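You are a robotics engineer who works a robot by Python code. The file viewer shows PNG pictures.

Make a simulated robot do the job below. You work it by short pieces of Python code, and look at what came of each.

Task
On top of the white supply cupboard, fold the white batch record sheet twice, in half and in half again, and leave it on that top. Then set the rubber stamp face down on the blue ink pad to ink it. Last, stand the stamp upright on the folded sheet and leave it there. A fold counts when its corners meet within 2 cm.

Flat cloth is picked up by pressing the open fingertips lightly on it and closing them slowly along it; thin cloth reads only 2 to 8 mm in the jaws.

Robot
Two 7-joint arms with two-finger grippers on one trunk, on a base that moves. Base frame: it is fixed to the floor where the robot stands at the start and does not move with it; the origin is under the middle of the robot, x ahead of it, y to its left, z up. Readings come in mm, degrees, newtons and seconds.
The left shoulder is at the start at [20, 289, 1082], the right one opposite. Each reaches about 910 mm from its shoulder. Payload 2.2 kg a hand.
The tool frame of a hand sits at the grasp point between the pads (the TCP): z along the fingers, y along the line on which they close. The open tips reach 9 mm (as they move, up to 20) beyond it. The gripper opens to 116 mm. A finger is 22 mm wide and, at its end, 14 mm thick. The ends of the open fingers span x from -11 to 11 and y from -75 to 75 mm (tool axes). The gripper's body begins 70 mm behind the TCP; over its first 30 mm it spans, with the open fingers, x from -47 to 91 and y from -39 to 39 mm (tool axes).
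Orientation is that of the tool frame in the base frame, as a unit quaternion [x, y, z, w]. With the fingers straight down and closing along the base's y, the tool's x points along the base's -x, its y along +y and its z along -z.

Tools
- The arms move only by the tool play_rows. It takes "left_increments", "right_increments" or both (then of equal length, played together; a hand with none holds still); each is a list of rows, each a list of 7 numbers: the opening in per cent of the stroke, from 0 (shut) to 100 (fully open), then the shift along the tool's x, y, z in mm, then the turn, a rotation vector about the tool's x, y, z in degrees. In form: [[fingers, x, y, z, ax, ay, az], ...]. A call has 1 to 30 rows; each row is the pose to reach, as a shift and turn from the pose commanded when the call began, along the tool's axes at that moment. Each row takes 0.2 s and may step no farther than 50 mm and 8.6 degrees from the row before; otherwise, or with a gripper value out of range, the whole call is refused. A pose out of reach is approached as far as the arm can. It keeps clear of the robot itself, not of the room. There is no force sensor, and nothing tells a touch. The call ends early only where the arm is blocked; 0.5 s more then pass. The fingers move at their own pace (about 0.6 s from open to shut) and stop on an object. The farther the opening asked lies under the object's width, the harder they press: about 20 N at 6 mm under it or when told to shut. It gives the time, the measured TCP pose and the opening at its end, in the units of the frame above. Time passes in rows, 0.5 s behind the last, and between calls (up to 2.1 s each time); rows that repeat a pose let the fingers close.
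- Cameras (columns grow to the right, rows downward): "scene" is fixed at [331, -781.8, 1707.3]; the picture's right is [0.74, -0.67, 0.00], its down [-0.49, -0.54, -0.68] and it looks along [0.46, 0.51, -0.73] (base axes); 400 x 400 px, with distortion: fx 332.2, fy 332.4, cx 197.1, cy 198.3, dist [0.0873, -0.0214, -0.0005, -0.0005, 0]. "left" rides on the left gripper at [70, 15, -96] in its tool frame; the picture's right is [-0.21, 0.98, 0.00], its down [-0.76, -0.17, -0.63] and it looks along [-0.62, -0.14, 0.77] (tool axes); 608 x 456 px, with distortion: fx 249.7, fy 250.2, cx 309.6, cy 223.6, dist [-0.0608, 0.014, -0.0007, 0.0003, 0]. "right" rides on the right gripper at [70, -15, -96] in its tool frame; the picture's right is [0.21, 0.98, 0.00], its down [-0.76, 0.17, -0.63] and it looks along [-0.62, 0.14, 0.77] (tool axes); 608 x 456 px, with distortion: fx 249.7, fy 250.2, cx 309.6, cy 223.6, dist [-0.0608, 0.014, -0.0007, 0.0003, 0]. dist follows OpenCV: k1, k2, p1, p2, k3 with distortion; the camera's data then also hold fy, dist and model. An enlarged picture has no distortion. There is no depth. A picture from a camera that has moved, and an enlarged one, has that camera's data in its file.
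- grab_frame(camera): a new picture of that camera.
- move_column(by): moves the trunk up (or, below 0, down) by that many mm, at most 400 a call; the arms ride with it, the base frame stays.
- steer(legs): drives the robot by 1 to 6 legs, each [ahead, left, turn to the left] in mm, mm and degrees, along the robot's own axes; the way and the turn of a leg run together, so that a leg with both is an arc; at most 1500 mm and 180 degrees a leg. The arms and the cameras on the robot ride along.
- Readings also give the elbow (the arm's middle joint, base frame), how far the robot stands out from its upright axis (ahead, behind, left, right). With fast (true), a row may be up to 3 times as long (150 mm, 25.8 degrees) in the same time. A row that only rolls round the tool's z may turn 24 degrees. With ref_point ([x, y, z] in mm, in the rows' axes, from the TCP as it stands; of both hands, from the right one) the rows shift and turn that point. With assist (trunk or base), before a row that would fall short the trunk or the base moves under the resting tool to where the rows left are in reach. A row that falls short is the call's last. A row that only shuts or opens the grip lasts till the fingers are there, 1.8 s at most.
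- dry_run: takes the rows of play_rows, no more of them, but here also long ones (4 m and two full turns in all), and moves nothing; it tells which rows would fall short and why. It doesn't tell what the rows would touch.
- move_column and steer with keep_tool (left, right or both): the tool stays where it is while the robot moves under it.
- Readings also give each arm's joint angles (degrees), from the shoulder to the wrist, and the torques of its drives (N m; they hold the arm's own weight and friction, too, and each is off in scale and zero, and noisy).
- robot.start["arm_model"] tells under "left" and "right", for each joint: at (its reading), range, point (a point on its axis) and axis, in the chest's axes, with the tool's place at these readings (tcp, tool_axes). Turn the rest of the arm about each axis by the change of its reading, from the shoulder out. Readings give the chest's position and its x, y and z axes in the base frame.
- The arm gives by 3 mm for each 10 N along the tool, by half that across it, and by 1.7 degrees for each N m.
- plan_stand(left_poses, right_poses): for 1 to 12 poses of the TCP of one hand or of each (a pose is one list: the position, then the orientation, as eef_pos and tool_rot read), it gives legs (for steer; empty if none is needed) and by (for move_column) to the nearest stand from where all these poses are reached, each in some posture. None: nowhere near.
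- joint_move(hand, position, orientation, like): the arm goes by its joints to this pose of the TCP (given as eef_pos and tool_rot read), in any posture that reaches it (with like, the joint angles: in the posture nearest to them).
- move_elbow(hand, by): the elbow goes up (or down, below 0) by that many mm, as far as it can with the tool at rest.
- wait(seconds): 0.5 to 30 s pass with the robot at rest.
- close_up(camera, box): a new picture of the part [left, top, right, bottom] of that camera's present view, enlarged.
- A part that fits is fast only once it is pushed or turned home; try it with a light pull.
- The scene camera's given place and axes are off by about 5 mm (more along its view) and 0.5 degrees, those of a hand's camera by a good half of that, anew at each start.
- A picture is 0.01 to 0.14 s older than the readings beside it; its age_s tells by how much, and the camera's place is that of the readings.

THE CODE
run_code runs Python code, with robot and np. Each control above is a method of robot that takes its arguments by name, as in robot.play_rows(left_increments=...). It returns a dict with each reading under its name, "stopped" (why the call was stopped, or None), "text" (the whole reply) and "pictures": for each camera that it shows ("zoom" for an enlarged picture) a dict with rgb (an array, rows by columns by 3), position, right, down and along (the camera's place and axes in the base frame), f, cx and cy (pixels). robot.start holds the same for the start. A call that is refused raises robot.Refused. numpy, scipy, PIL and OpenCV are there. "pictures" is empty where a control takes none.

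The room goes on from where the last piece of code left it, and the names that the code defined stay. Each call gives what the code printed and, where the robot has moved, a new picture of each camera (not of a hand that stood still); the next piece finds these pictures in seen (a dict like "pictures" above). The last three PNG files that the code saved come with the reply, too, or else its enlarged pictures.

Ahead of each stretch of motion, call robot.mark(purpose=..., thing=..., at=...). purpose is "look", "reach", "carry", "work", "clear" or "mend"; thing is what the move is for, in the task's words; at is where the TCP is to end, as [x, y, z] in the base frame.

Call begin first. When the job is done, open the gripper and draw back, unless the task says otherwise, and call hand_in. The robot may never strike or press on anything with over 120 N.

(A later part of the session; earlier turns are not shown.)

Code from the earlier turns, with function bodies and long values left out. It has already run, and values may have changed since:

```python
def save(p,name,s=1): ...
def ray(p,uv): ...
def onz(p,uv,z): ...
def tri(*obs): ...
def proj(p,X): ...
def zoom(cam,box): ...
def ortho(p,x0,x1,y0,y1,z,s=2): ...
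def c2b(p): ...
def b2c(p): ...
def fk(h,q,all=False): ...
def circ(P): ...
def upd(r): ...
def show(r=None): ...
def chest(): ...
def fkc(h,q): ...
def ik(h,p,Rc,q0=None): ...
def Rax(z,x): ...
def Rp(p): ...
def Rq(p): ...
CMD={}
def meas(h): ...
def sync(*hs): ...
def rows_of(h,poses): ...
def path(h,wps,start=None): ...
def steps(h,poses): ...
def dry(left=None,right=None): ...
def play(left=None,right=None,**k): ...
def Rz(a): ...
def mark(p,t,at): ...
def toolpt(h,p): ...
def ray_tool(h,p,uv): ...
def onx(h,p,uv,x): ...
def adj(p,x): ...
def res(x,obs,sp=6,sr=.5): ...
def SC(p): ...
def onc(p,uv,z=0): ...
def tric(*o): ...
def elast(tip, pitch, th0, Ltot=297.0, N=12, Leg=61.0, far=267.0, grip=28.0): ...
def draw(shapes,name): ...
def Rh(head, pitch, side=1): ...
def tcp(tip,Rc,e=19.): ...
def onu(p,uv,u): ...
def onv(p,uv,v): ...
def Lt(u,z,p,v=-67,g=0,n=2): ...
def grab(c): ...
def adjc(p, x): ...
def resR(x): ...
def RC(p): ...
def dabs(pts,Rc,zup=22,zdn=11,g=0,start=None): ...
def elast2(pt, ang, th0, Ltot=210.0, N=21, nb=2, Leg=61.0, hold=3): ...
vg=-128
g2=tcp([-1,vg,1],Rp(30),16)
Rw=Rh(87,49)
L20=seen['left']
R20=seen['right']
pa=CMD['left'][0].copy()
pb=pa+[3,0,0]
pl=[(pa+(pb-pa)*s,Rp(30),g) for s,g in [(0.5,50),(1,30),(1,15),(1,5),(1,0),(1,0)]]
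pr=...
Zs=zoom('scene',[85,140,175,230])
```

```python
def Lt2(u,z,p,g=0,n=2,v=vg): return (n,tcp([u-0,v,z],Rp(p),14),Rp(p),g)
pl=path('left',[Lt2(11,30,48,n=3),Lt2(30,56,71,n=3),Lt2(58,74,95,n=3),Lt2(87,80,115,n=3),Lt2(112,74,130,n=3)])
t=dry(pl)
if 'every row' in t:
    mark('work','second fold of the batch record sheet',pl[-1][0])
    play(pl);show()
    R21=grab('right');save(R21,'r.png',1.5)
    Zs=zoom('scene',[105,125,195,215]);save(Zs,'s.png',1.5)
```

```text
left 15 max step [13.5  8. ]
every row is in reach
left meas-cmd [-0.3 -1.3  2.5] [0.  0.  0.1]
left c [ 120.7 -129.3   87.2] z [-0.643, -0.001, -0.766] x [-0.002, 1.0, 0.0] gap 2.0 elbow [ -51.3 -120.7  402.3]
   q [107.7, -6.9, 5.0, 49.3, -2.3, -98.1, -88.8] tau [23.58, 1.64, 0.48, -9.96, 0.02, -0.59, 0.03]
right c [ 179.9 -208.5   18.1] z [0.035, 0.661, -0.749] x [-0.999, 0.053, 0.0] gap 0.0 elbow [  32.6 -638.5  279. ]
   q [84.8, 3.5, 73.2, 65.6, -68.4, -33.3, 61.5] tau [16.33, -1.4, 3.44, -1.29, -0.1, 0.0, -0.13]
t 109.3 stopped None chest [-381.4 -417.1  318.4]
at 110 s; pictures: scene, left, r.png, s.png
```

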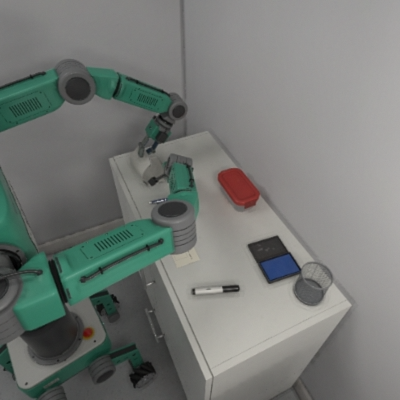

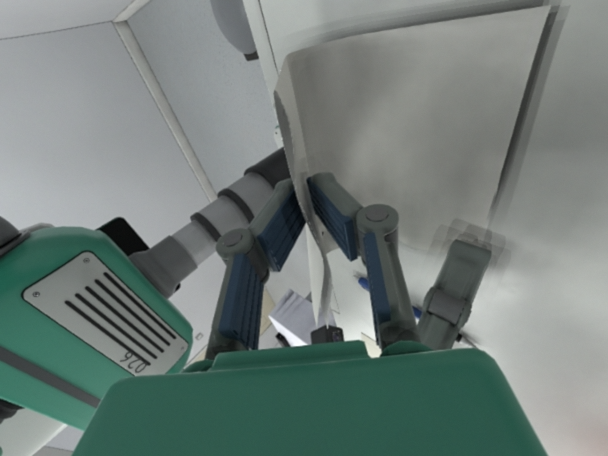

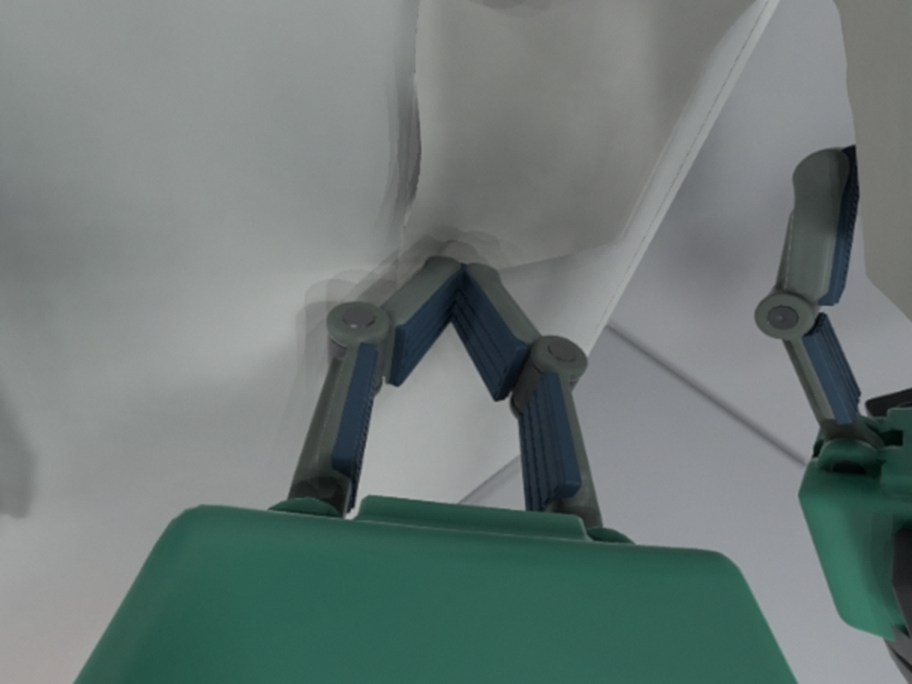

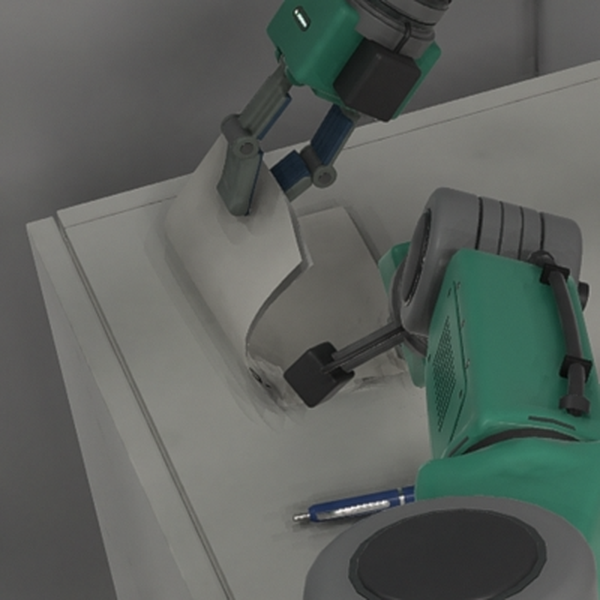

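```python
L21=seen['left']
print('far-left bottom',tric((L21,(550,6)),(SC(Zs),(229,138))),onc(L21,(550,6),6))
print('far edge',[onc(L21,u,3) for u in [(522,100),(502,175),(490,222)]])
print('top right corner',tric((RC(R21),(608,212)),(SC(Zs),(207,177))),onv(SC(Zs),(207,177),-219),onv(SC(Zs),(202,175),-219))
print('top left',onv(SC(Zs),(150,88),-72))
Zt=zoom('left',[240,40,420,350]);Zs2=zoom('scene',[125,135,175,195])
```

```text
far-left bottom (array([185.6, -71.4,   4.1]), [0.2, 0.2]) [185.4 -71.2   6. ]
far edge [array([ 184.9, -104.5,    3. ]), array([ 185.3, -143.3,    3. ]), array([ 186.3, -176.6,    3. ])]
top right corner (array([ 120.6, -216.6,   97.7]), [1.7, 1.7]) [ 118.2 -219.   100.2] [ 114.3 -219.   103.8]
top left [119.3 -72.   83.9]
at 113 s; pictures: 164_zoom.png, 165_zoom.png
```

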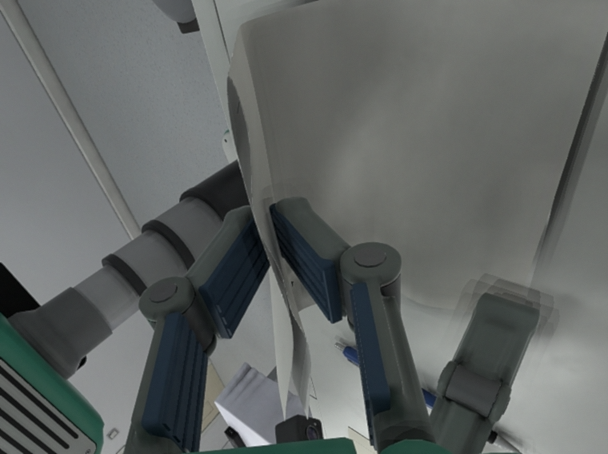

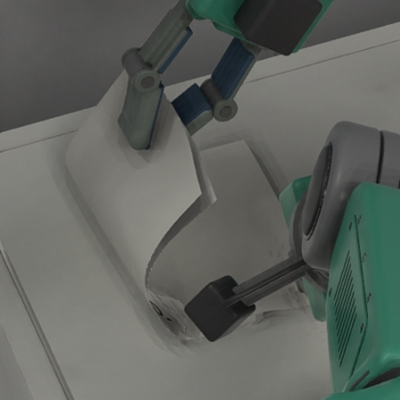

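```python
E=[(228,78),(231,120),(246,175),(258,215),(272,250),(285,295),(297,330),(305,390)]
print('corner L',tric((Zt,(229,78)),(SC(Zs2),(126,68))))
# match the edge seen by the left camera with the edge seen by the scene camera
Es=np.array([(126,68),(166,95),(172,107),(184,127),(194,145),(203,170),(216,200)],float)
dense=np.vstack([np.linspace(a,b,20) for a,b in zip(Es,Es[1:])])
for e in E:
    best=min(((tric((Zt,e),(SC(Zs2),d))) for d in dense),key=lambda r:r[1][0]);X=best[0]
    m=meas('left');print(e,X,best[1],'tool',m[1].T@(X-m[0]))
Zs3=zoom('scene',[135,138,165,168])
```

```text
corner L (array([118.4, -75.3,  84.8]), [0.1, 0.1])
(228, 78) [118.3 -75.3  84.9] [0.0, 0.0] tool [54.  -0.2  3.2]
(231, 120) [119.2 -84.4  88.2] [0.3, 0.3] tool [44.9 -1.7  0.1]
(246, 175) [122.2 -98.1  91. ] [0.3, 0.3] tool [31.2 -1.2 -3.9]
(258, 215) [ 124.9 -109.2   93. ] [0.3, 0.3] tool [20.2 -0.5 -7.1]
(272, 250) [ 127.8 -119.9   94.2] [0.0, 0.0] tool [ 9.4  1.  -9.9]
(285, 295) [ 127.5 -139.2   93.7] [0.0, 0.0] tool [-9.9  1.  -9.4]
(297, 330) [ 127.7 -157.9   92.8] [0.0, 0.0] tool [-28.6   1.7  -8.8]
(305, 390) [ 123.4 -201.    93.5] [0.0, 0.0] tool [-71.7  -2.1  -6.4]
at 115 s; pictures: 166_zoom.png
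```

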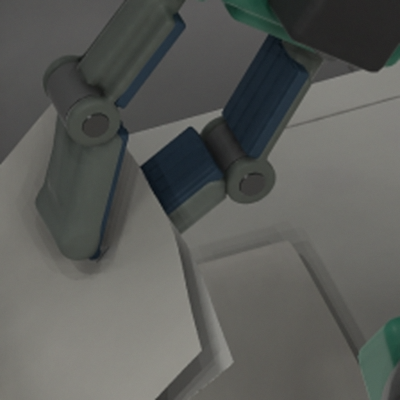

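```python
def near(u,z,p,g,v=vg):
    Rc=Rp(p);return (np.array([u,v,z])-15*Rc[:,2]+0.58*g*Rc[:,1],Rc,g)
pl=[near(119,69,132,0),near(126,63,131,18),near(132,58,128,35),near(138,53,124,35),near(144,46,118,35),near(149,39,111,35),near(153,31,104,35),near(156,22,97,35),near(157.5,13,91,35),near(158,5,88,35),near(158,-1.5,88,35)]
for p,Rc,g in pl: print(p,p+15*Rc[:,2]+0.58*g*Rc[:,1])
t=dry(pl)
if 'every row' in t:
    mark('work','second fold of the batch record sheet',pl[-1][0])
    play(pl);show()
    R22=grab('right');save(R22,'r.png',1.5)
    Zs=zoom('scene',[115,135,185,205]);save(Zs,'s.png',1.5)
```

```text
[ 129.  -128.    80.1] [ 119. -128.   69.]
[ 143.7 -128.    67.5] [ 141.8 -128.    49.3]
[ 157.2 -128.    57.3] [ 164. -128.   33.]
[ 163.2 -128.    54.1] [ 171.7 -128.    30.3]
[ 169.  -128.    49.7] [ 179.8 -128.    26.9]
[ 173.3 -128.    45.7] [ 186.9 -128.    24.5]
[ 176.3 -128.    40.6] [ 192.4 -128.    21.2]
[ 178.  -128.    34.4] [ 196.3 -128.    17.1]
[ 178.1 -128.    27.6] [ 198.1 -128.    12.3]
[ 177.8 -128.    20.7] [ 198.6 -128.     6.4]
[ 177.8 -128.    14.2] [ 198.6 -128.    -0.1]
left 11 max step [19.4  7. ]
every row is in reach
left meas-cmd [-0.4 -1.4  5.1] [-0.1 -0.2 -0. ]
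left c [ 177.3 -129.4   19.3] z [0.039, -0.002, -0.999] x [0.0, 1.0, -0.002] gap 39.5 elbow [ -77.  -121.   469.7]
   q [118.9, -5.9, 6.0, 78.8, -3.8, -37.7, -87.5] tau [18.47, 1.81, 0.73, -8.5, -0.16, 0.41, -0.02]
right c [ 179.8 -208.5   18.1] z [0.036, 0.663, -0.747] x [-0.999, 0.052, -0.002] gap 0.0 elbow [  32.6 -638.5  279. ]
   q [84.7, 3.5, 73.3, 65.4, -68.4, -33.3, 61.3] tau [16.79, -0.88, 3.46, -0.63, -0.02, -0.16, -0.11]
t 119.9 stopped None chest [-382.8 -416.3  319.4]
at 120 s; pictures: scene, left, r.png, s.png
```

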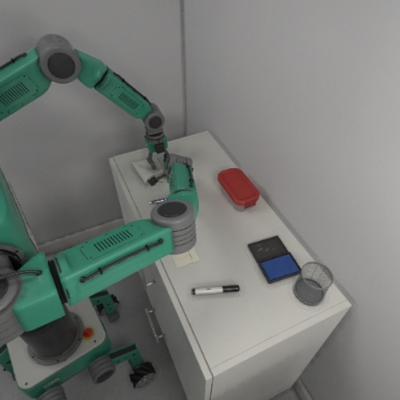

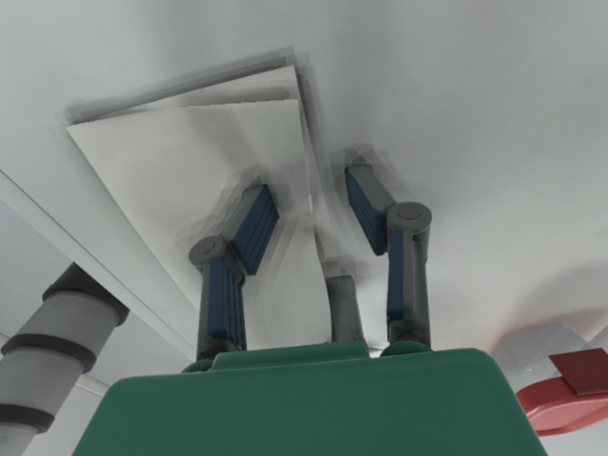

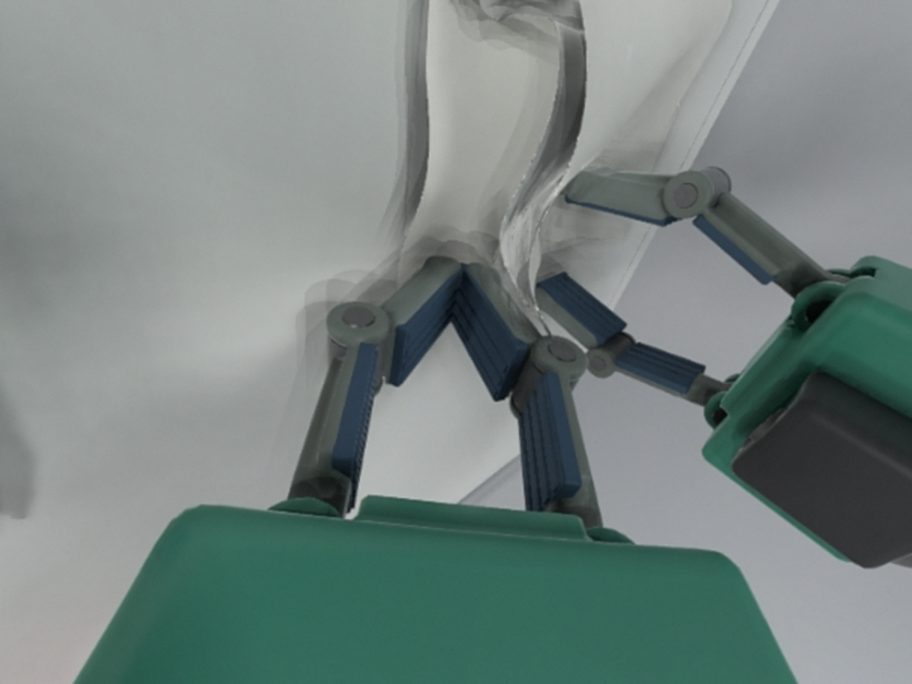

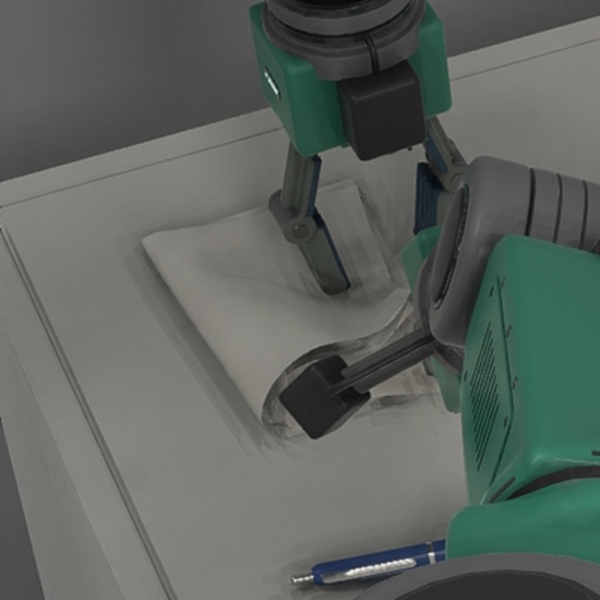

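```python
L22=seen['left']
Zt=zoom('left',[50,30,350,260]);Zs2=zoom('scene',[126,150,172,196])
print('bottom-left',[onc(L22,(294,66),z) for z in (2,6)])
print('top-left',[onc(L22,(298,99),z) for z in (4,8,12)],tric((L22,(298,99)),(SC(Zs),(219,127))))
print('top edge',[onc(L22,u,4) for u in [(303,150),(310,200),(315,240)]],'bottom edge',[onc(L22,u,1) for u in [(310,140),(322,200)]])
print('fold left end',tric((L22,(67,128)),(SC(Zs),(94,161))))
print('top right corner',tric((RC(R22),(365,224)),(SC(Zs),(271,193))),onv(SC(Zs),(271,193),-205))
print('loop right',[onv(SC(Zs),u,-219) for u in [(175,278),(183,252),(215,228),(245,220)]])
```

```text
bottom-left [array([184.6, -71.9,   2. ]), array([184.8, -71.5,   6. ])]
top-left [array([183.3, -83.7,   4. ]), array([183.5, -82.8,   8. ]), array([183.7, -82. ,  12. ])] (array([176.5, -80.5,   9.4]), [7.4, 7.4])
top edge [array([ 180.2, -105.7,    4. ]), array([ 177.4, -133.6,    4. ]), array([ 174.1, -162.6,    4. ])] bottom edge [array([ 184.3, -102.9,    1. ]), array([ 183.5, -137.1,    1. ])]
fold left end (array([ 79.9, -69.9,   3.3]), [0.6, 0.6])
top right corner (array([ 161.5, -209. ,   55.1]), [2.0, 2.0]) [ 161.4 -205.    53.7]
loop right [array([  87.2, -219. ,   20. ]), array([  94.7, -219. ,   40.1]), array([ 117.4, -219. ,   52. ]), array([ 137.8, -219. ,   51. ])]
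at 120 s; pictures: 172_zoom.png, 173_zoom.png
```

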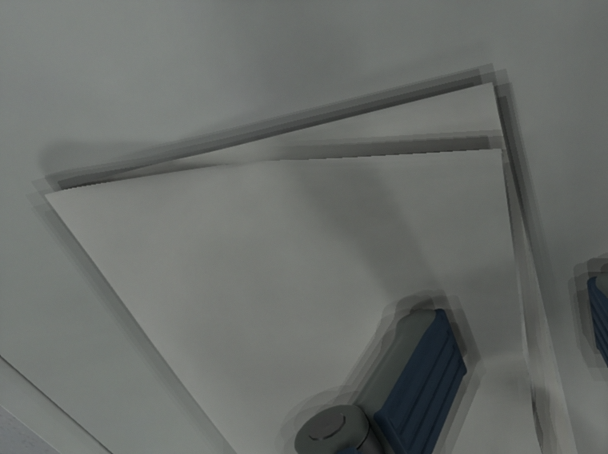

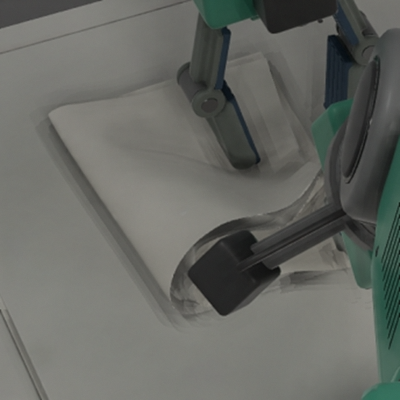

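```python
Rc0=CMD['left'][1];pc0=CMD['left'][0].copy();piv=np.array([80,-70,0.])
def swing(a,z):
    p=piv+Rz(a)@(pc0*[1,1,0]-piv);p[2]=z;return (p,Rz(a)@Rc0,35)
pl=[swing(0,19),swing(2,19),swing(4.5,19),swing(6.5,19)]
mark('mend','line up the second fold',pl[-1][0])
play(pl);show()
L23=grab('left');save(L23,'l.png',1.5)
R23=grab('right');save(R23,'r.png',1.5)
Zs=zoom('scene',[126,150,172,196]);save(Zs,'s.png',1.5)
```

```text
left meas-cmd [-1.8 -0.4  2.2] [ 0.1 -0.   0.2]
left c [ 181.9 -117.    21.2] z [0.035, 0.006, -0.999] x [-0.116, 0.993, 0.002] gap 38.9 elbow [ -73.8 -123.5  462.5]
   q [118.3, -6.0, 4.3, 77.0, -2.0, -39.0, -83.1] tau [21.8, 1.7, -0.26, -9.68, -0.13, 0.27, -0.06]
right c [ 179.9 -208.5   18. ] z [0.035, 0.663, -0.748] x [-0.999, 0.054, 0.001] gap 0.0 elbow [  32.6 -638.5  279. ]
   q [84.8, 3.5, 73.3, 65.5, -68.4, -33.3, 61.4] tau [16.5, -0.87, 3.38, -1.05, -0.09, -0.05, -0.09]
t 121.3 stopped None chest [-382.5 -418.2  319.2]
at 121 s; pictures: scene, left, l.png, r.png, s.png
```

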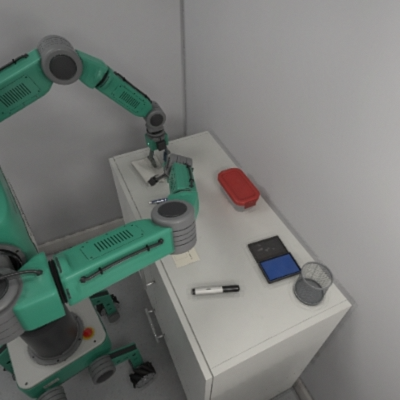

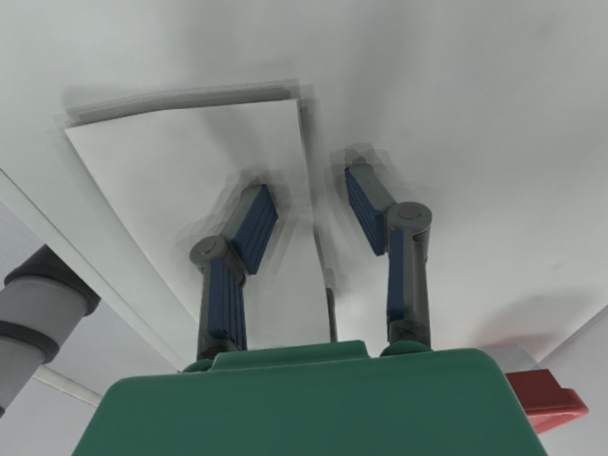

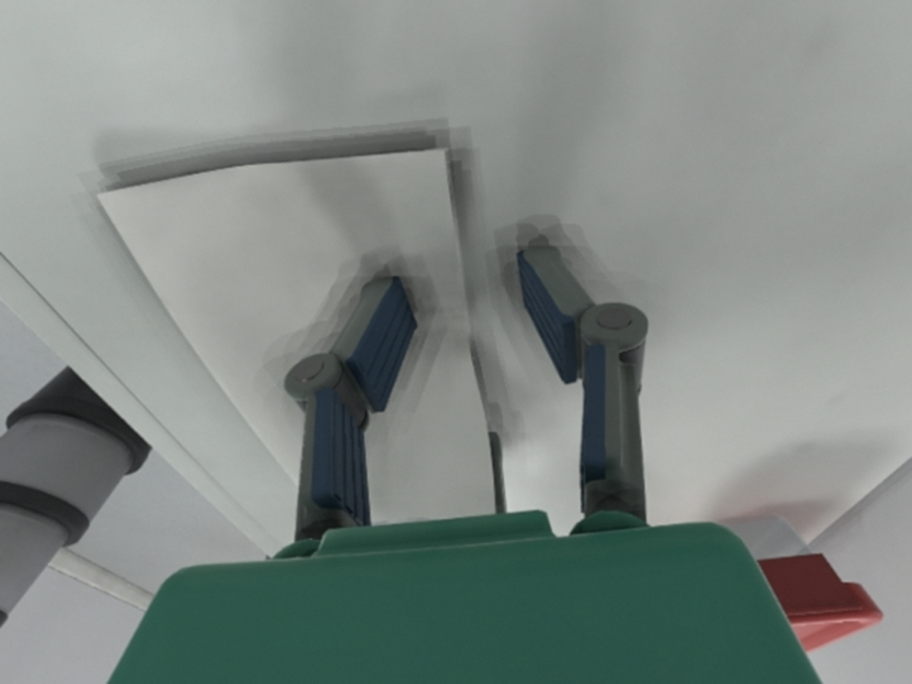

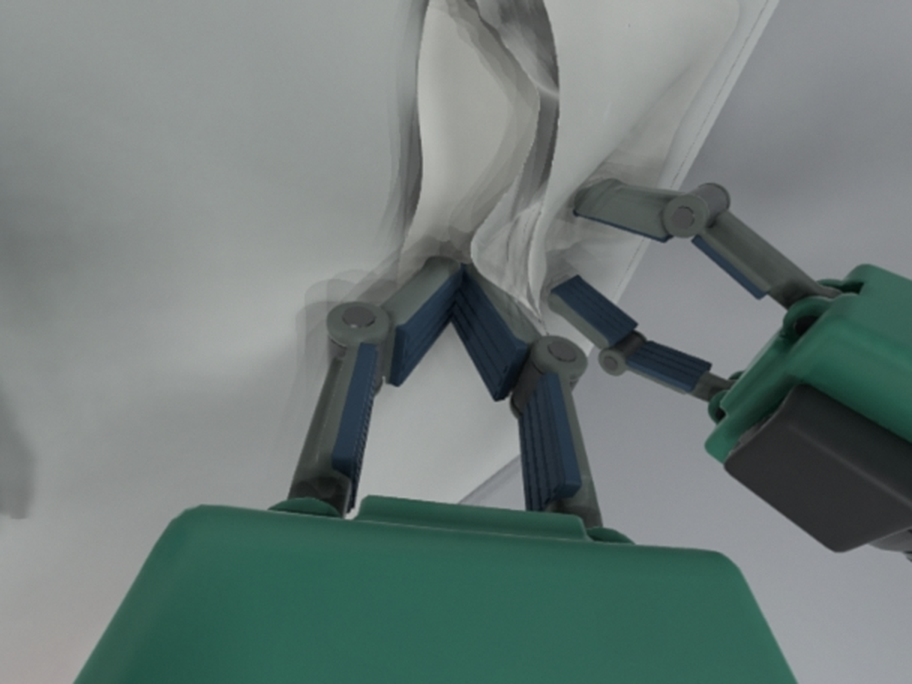

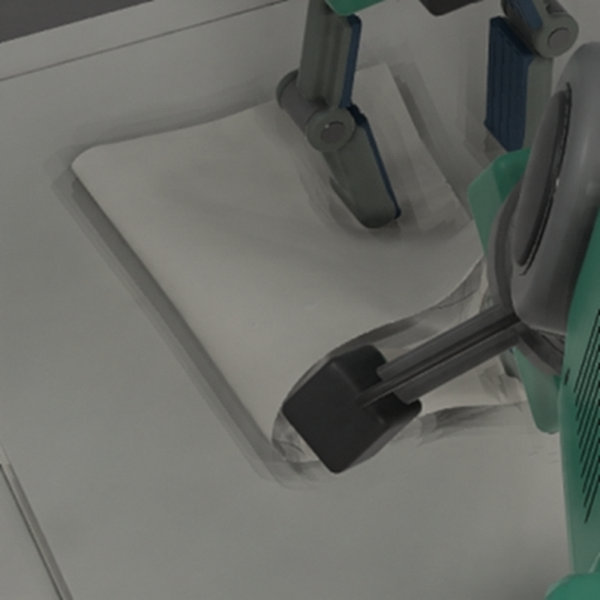

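```python
print('top-left',[onc(L23,(297,99),z) for z in (6,10)],tric((L23,(297,99)),(SC(Zs),(260,42))))
print('top edge',[onc(L23,u,4) for u in [(304,150),(311,200),(315,235)]])
print('fold left end',tric((L23,(65,129)),(SC(Zs),(48,108))))
print('loop right',[onv(SC(Zs),u,-219) for u in [(182,290),(200,250),(240,222),(290,205)]])
pc=CMD['left'][0].copy();Rc1=CMD['left'][1]
mark('work','second fold of the batch record sheet',pc*[1,1,0]+[0,0,13])
play([(pc*[1,1,0]+[0,0,z],Rc1,35) for z in (16,13)]);show()
```

```text
top-left [array([182.9, -70.3,   6. ]), array([183.1, -69.5,  10. ])] (array([183.4, -69.5,  10.4]), [0.3, 0.3])
top edge [array([183.2, -93.2,   4. ]), array([ 183.7, -121.5,    4. ]), array([ 183.7, -146.8,    4. ])]
fold left end (array([ 80.5, -68.9,   7. ]), [0.2, 0.2])
loop right [array([  92. , -219. ,   19.8]), array([ 102. , -219. ,   39.2]), array([ 120.7, -219. ,   47.9]), array([ 143.2, -219. ,   48.8])]
left meas-cmd [-1.7 -1.8  7.3] [0. 0. 0.]
left c [ 182.  -118.4   20.3] z [0.034, 0.004, -0.999] x [-0.114, 0.994, 0.0] gap 39.7 elbow [ -73.2 -119.7  460.1]
   q [118.1, -5.9, 4.3, 76.7, -2.1, -39.1, -83.1] tau [18.08, 2.68, 0.35, -8.65, -0.22, 0.46, 0.0]
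right c [ 179.9 -208.6   18.1] z [0.036, 0.663, -0.747] x [-0.999, 0.052, -0.002] gap 0.0 elbow [  32.6 -638.5  279. ]
   q [84.7, 3.5, 73.3, 65.4, -68.4, -33.3, 61.3] tau [16.42, -1.26, 3.53, -0.93, -0.02, -0.09, -0.15]
t 121.9 stopped None chest [-383.6 -417.7  318.8]
at 122 s; pictures: scene
```

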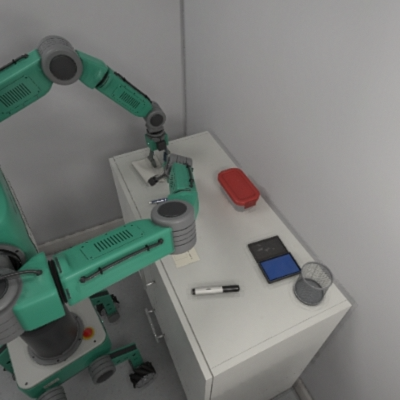

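```python
Rk2=Rh(69,52)
pr=path('right',[(2,[181,-224,26],Rw,0),(2,[170,-258,60],Rh(84,50),0),(2,[118,-225,92],Rh(76,51),0),(3,[98,-110,78],Rk2,0),(2,[97,-88,44],Rk2,0),(2,[92,-86,21],Rk2,0),(2,[91,-86,12],Rk2,0)])
t=dry(right=pr)
if 'every row' in t:
    mark('work','crease of the second fold',pr[-1][0])
    play(right=pr);show()
    L24=grab('left');save(L24,'l.png',1.5)
    Zs=zoom('scene',[116,145,182,211]);save(Zs,'s.png',1.5)
```

```text
right 15 max step [47.5  4. ]
every row is in reach
right meas-cmd [-1.9 -0.   6.1] [ 0.3 -0.2  0.1]
left c [ 181.6 -117.9   17.5] z [0.036, 0.0, -0.999] x [-0.114, 0.994, -0.004] gap 40.1 elbow [ -75.7 -123.2  459.3]
   q [118.9, -6.4, 3.7, 77.1, -0.3, -39.5, -84.3] tau [19.57, 2.82, 0.28, -8.95, -0.08, 0.22, -0.06]
right c [ 89.1 -86.   18.1] z [0.223, 0.579, -0.784] x [-0.934, 0.357, -0.001] gap 0.0 elbow [ -19.2 -507.2  335.4]
   q [97.2, -19.9, 56.0, 64.6, -88.8, -25.5, 123.1] tau [13.73, -0.2, 2.71, -2.01, 0.14, 0.06, -0.05]
t 125.3 stopped None chest [-382.3 -416.7  310. ]
at 125 s; pictures: scene, right, l.png, s.png
```

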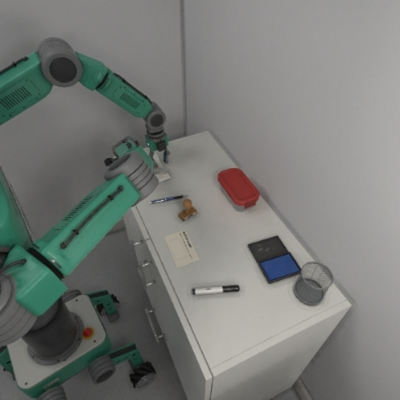

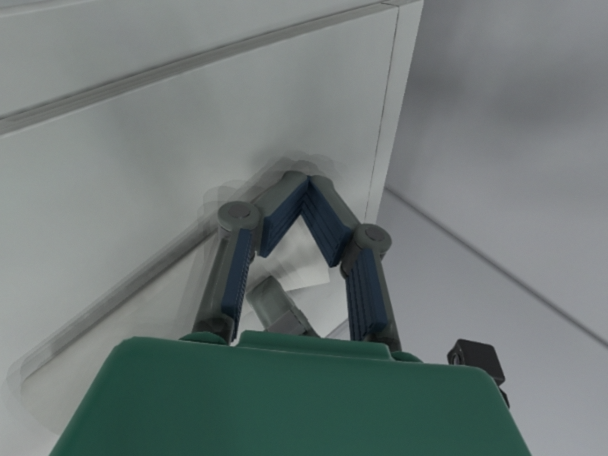

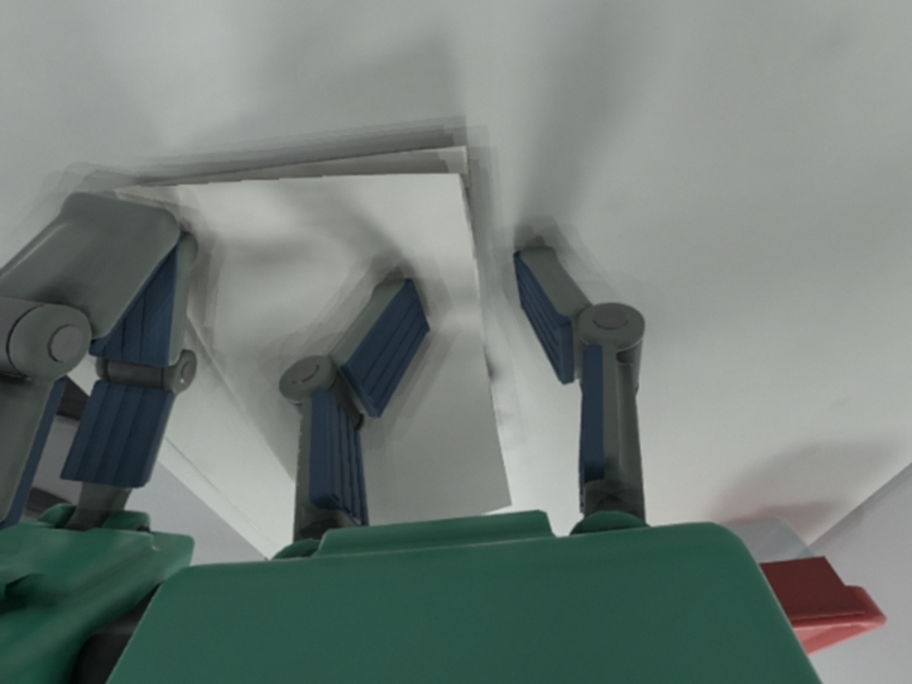

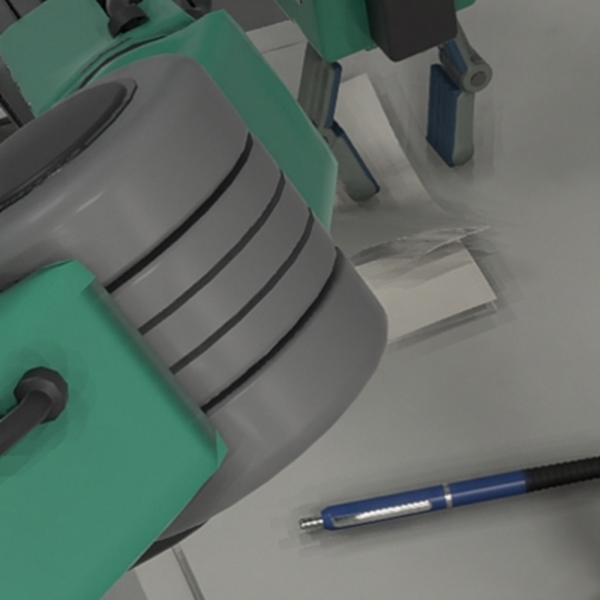

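```python
def dabs2(pts,Rc,start,zup=29,zdn=12,du=5):
    out=[];prev=np.array(start,float)
    for p in pts:
        p=np.array(p,float)
        out+=[([*(prev+0.1*(p-prev)),zup-3],Rc,0),([*(prev+0.9*(p-prev)+[du,0]),zup],Rc,0),([*(p+[1,0]),17],Rc,0),([*p,zdn],Rc,0)]
        prev=p
    return out
pr=dabs2([(91,-112),(91,-138),(91,-163)],Rk2,(91,-86))
t=dry(right=pr)
if 'every row' in t:
    mark('work','crease of the second fold',pr[-1][0])
    play(right=pr);show()
    L24=grab('left');save(L24,'l.png',1.5)
    Zs=zoom('scene',[116,145,182,211]);save(Zs,'s.png',1.5)
```

```text
right 12 max step [21.6  0. ]
every row is in reach
right meas-cmd [-0.3 -1.1  6.5] [ 0.3 -0.4  0.1]
left c [ 181.7 -118.3   17.4] z [0.035, -0.002, -0.999] x [-0.115, 0.993, -0.006] gap 40.1 elbow [ -73.6 -124.8  459.4]
   q [118.6, -6.3, 3.6, 77.0, -0.2, -39.3, -84.3] tau [19.59, 3.11, -0.11, -8.96, -0.17, 0.26, -0.13]
right c [  90.7 -164.1   18.5] z [0.226, 0.579, -0.783] x [-0.934, 0.357, -0.005] gap 0.0 elbow [   7.6 -562.3  377.8]
   q [103.4, -10.5, 51.6, 82.6, -105.7, -20.4, 142.3] tau [13.23, -0.33, 3.06, -0.64, 0.38, 0.14, -0.01]
t 127.9 stopped None chest [-383.6 -415.8  312.9]
at 128 s; pictures: scene, right, l.png, s.png
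```

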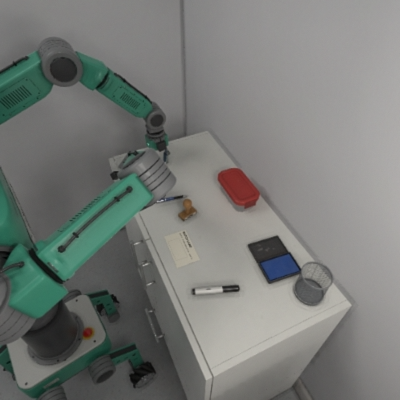

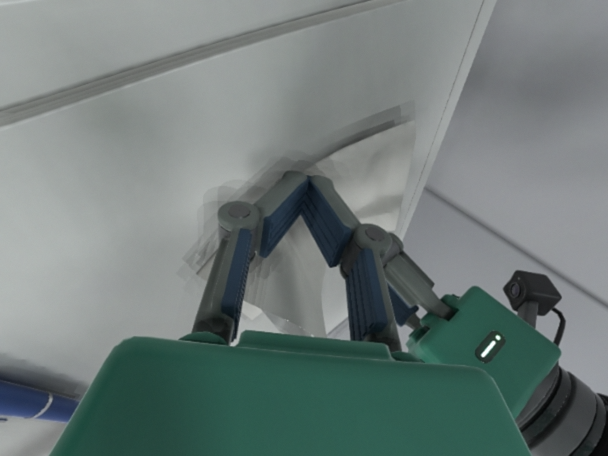

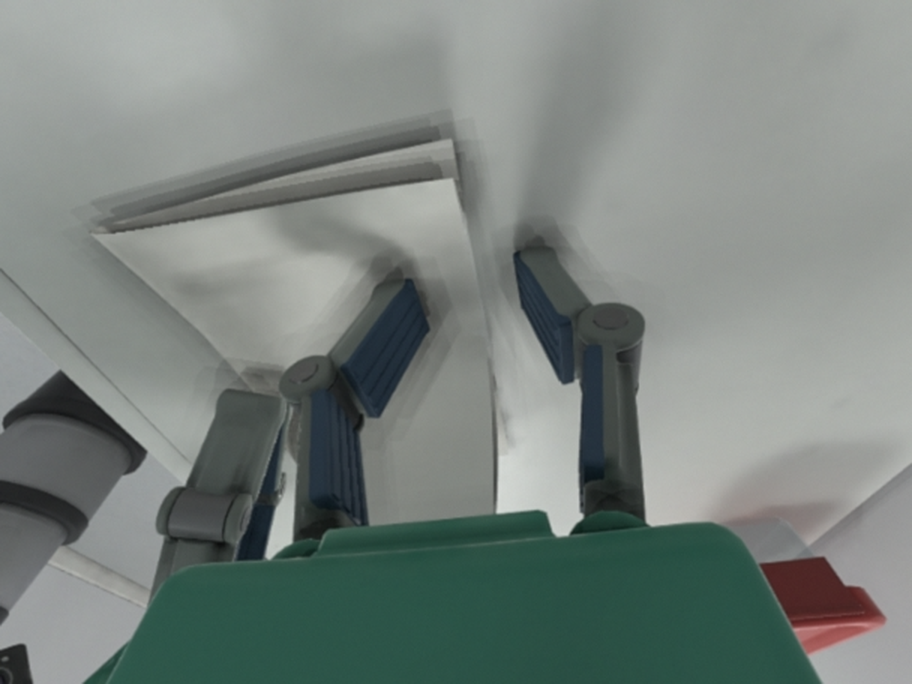

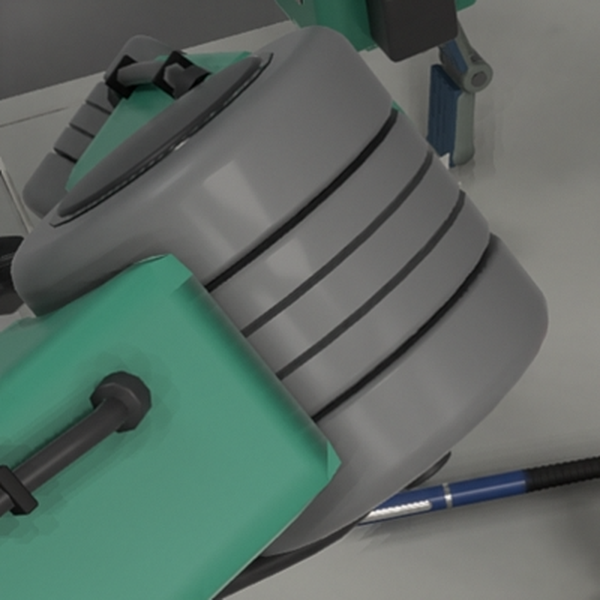

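```python
R24=seen['right']
Zv=zoom('right',[170,90,470,350]);Zt=zoom('left',[200,220,400,370])
print('fold left end',tric((L24,(62,156)),(RC(R24),(415,119))))
print('bottom-left',onc(L24,(301,93),4),'top-left',tric((L24,(302,119)),(RC(R24),(404,238))))
print('fold',[onc(RC(R24),u,3) for u in [(380,132),(340,149),(315,163),(210,262),(196,277)]])
```

```text
fold left end (array([ 82.1, -77.9,  15.3]), [0.3, 0.3])
bottom-left [184.  -69.4   4. ] top-left (array([185.5, -73.1,  33.4]), [2.5, 2.5])
fold [array([ 90. , -92.3,   3. ]), array([  86.6, -125.2,    3. ]), array([  86.8, -143. ,    3. ]), array([ 112.5, -215.1,    3. ]), array([ 117.1, -225.4,    3. ])]
at 128 s; pictures: 191_zoom.png, 192_zoom.png
```

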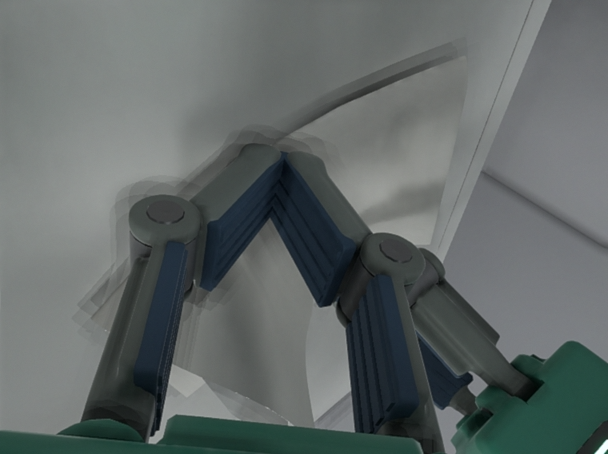

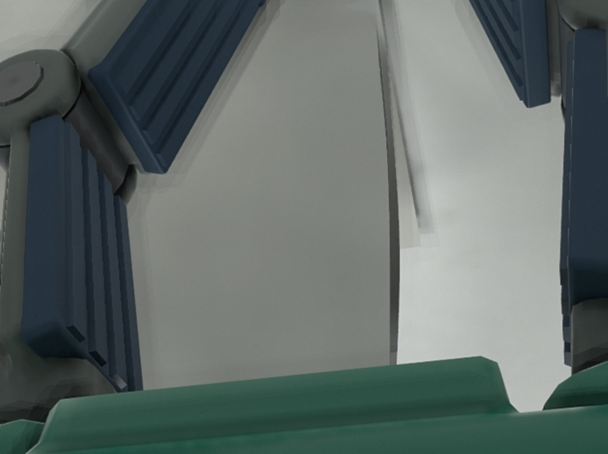

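```python
mark('work','second fold of the batch record sheet',pc*[1,1,0]+[0,0,25])
play([(pc*[1,1,0]+[0,0,z],Rc1,35) for z in (20,25)]);show()
R25=grab('right');save(R25,'r.png',1.5)
L25=grab('left');save(L25,'l.png',1.5)
```

```text
left meas-cmd [-0.2  0.1  2.5] [-0.2 -0.2  0.1]
left c [ 183.5 -116.5   27.5] z [0.039, 0.001, -0.999] x [-0.115, 0.993, -0.004] gap 38.6 elbow [ -80.1 -122.5  467.4]
   q [119.8, -6.2, 3.8, 77.5, -0.4, -39.8, -84.4] tau [22.43, 1.11, 0.03, -9.7, -0.03, 0.09, 0.07]
right c [  90.5 -164.    18.4] z [0.226, 0.576, -0.786] x [-0.934, 0.357, -0.007] gap 0.0 elbow [   8.3 -557.5  374.8]
   q [103.5, -10.5, 51.6, 82.7, -105.8, -20.5, 142.5] tau [13.56, -0.35, 3.02, -0.93, 0.32, 0.22, -0.03]
t 128.8 stopped None chest [-383.4 -415.5  312.7]
at 129 s; pictures: scene, left, r.png, l.png
```

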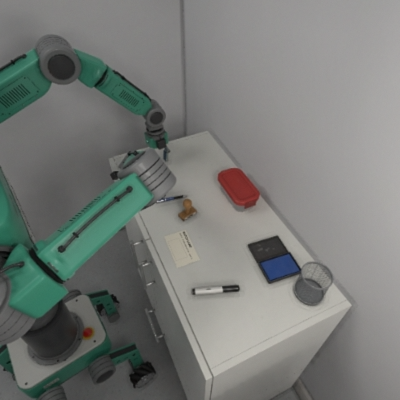

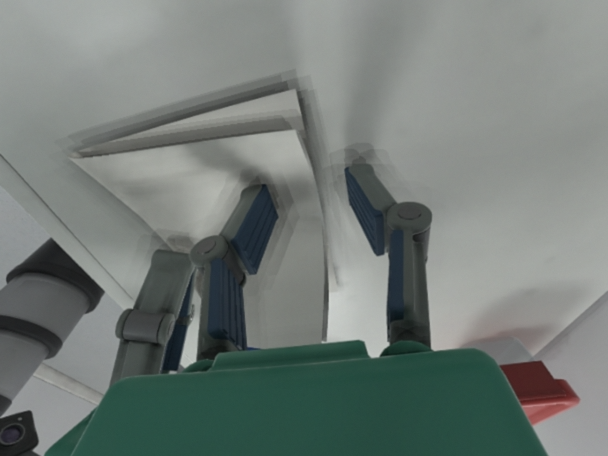

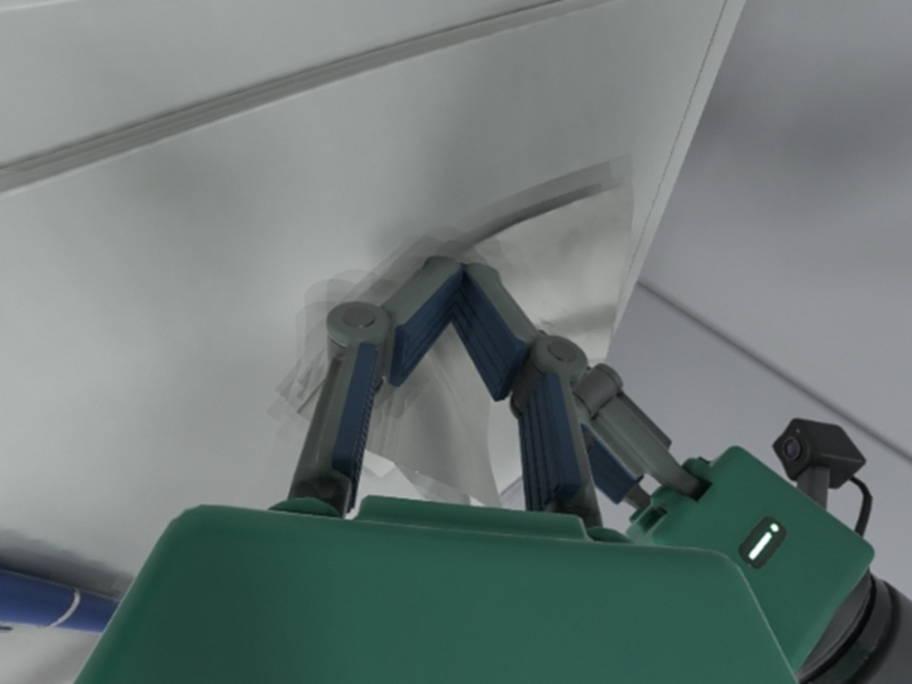

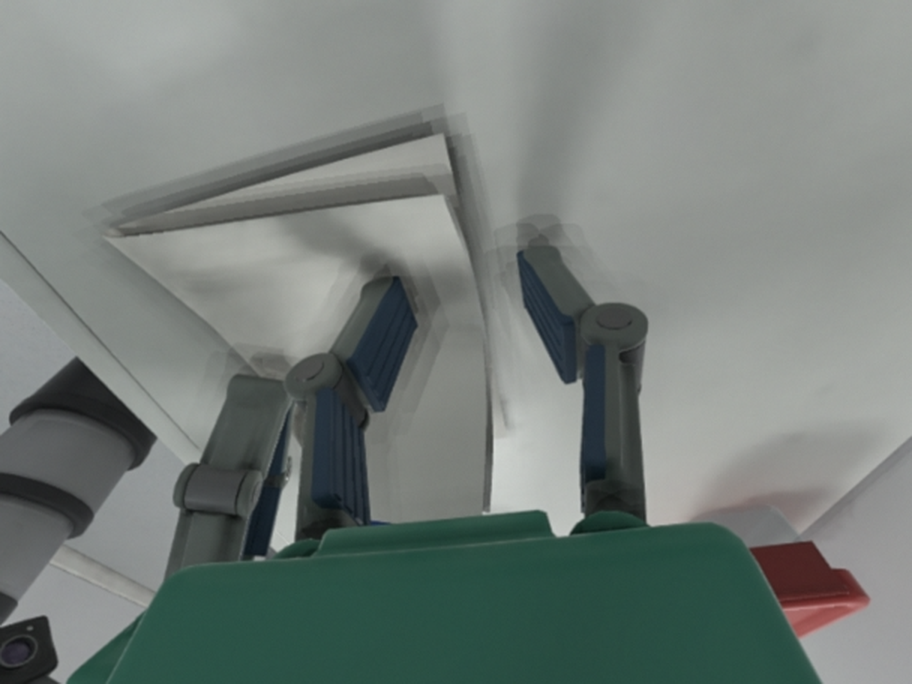

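```python
BL=onc(L25,(296,89),6);BR=onc(L25,(334,291),1);print(BL,BR,onc(L25,(339,286),8),np.linalg.norm(BL-BR))
print('top-left',tric((L25,(295,130)),(RC(R25),(404,240))),'top-right',tric((L25,(326,343)),(RC(R25),(332,337))))
print('fold left end',tric((L25,(70,158)),(RC(R25),(421,122))))
d=(BR-BL)[:2]/np.linalg.norm((BR-BL)[:2]);n=np.array([d[1],-d[0]]);print(d,n,BL[:2]+105*n,BR[:2]+105*n)
Zv=zoom('right',[170,200,350,340]);Zt=zoom('left',[50,60,350,350])
```

```text
[181.8 -68.2   6. ] [ 192.4 -219.5    1. ] [ 196.  -203.9    8. ] 151.74429682352098
top-left (array([181.9, -77.5,  35.8]), [2.1, 2.1]) top-right (array([ 182.6, -178.9,   60. ]), [2.1, 2.1])
fold left end (array([ 80.3, -79.7,  20.9]), [0.1, 0.1])
[ 0.1 -1. ] [-1.  -0.1] [ 77.1 -75.5] [  87.6 -226.8]
at 129 s; pictures: 197_zoom.png, 198_zoom.png
```

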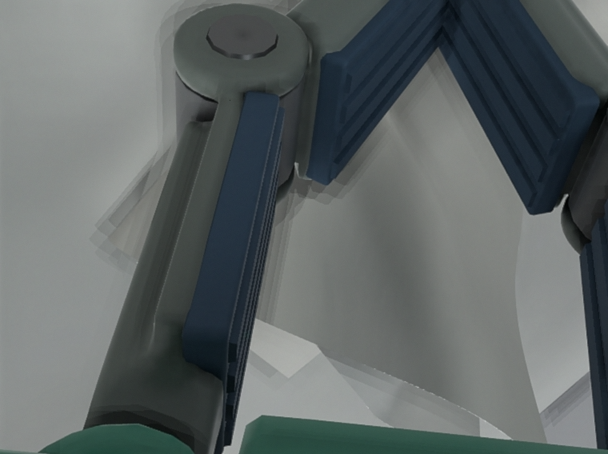

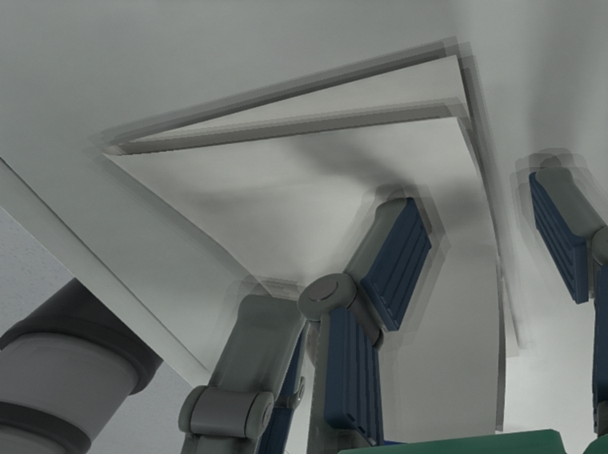

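```python
pr=path('right',[(2,[91,-168,42],Rk2,0),(3,[98,-225,66],Rh(76,52),0)])
t=dry(right=pr)
if 'every row' in t:
    mark('reach','open end of the second crease',pr[-1][0])
    play(right=pr);show()
    L26=grab('left');save(L26,'l.png',1.5)
    Zs=zoom('scene',[116,145,182,211]);save(Zs,'s.png',1.5)
    Zv=zoom('right',[160,90,480,330]);save(Zv,'r.png',1.5)
```

```text
right 5 max step [27.5  2.3]
every row is in reach
right meas-cmd [-3.7 -1.8  3.3] [-0.2  0.1  0. ]
left c [ 183.9 -116.5   27.3] z [0.036, 0.0, -0.999] x [-0.114, 0.994, -0.004] gap 38.6 elbow [ -80.  -122.7  464.7]
   q [120.0, -6.2, 3.8, 77.7, -0.4, -39.8, -84.4] tau [21.67, 2.58, 0.24, -10.17, -0.05, 0.1, 0.04]
right c [  94.3 -226.8   69.3] z [0.148, 0.595, -0.79] x [-0.97, 0.242, 0.001] gap 0.0 elbow [  16.2 -629.7  422. ]
   q [110.5, 0.8, 53.1, 94.0, -91.3, -18.4, 121.4] tau [17.65, 1.44, 5.57, -3.54, -0.03, 0.7, -0.11]
t 130.4 stopped None chest [-382.1 -416.2  310.4]
at 130 s; pictures: scene, right, l.png, s.png, r.png
```

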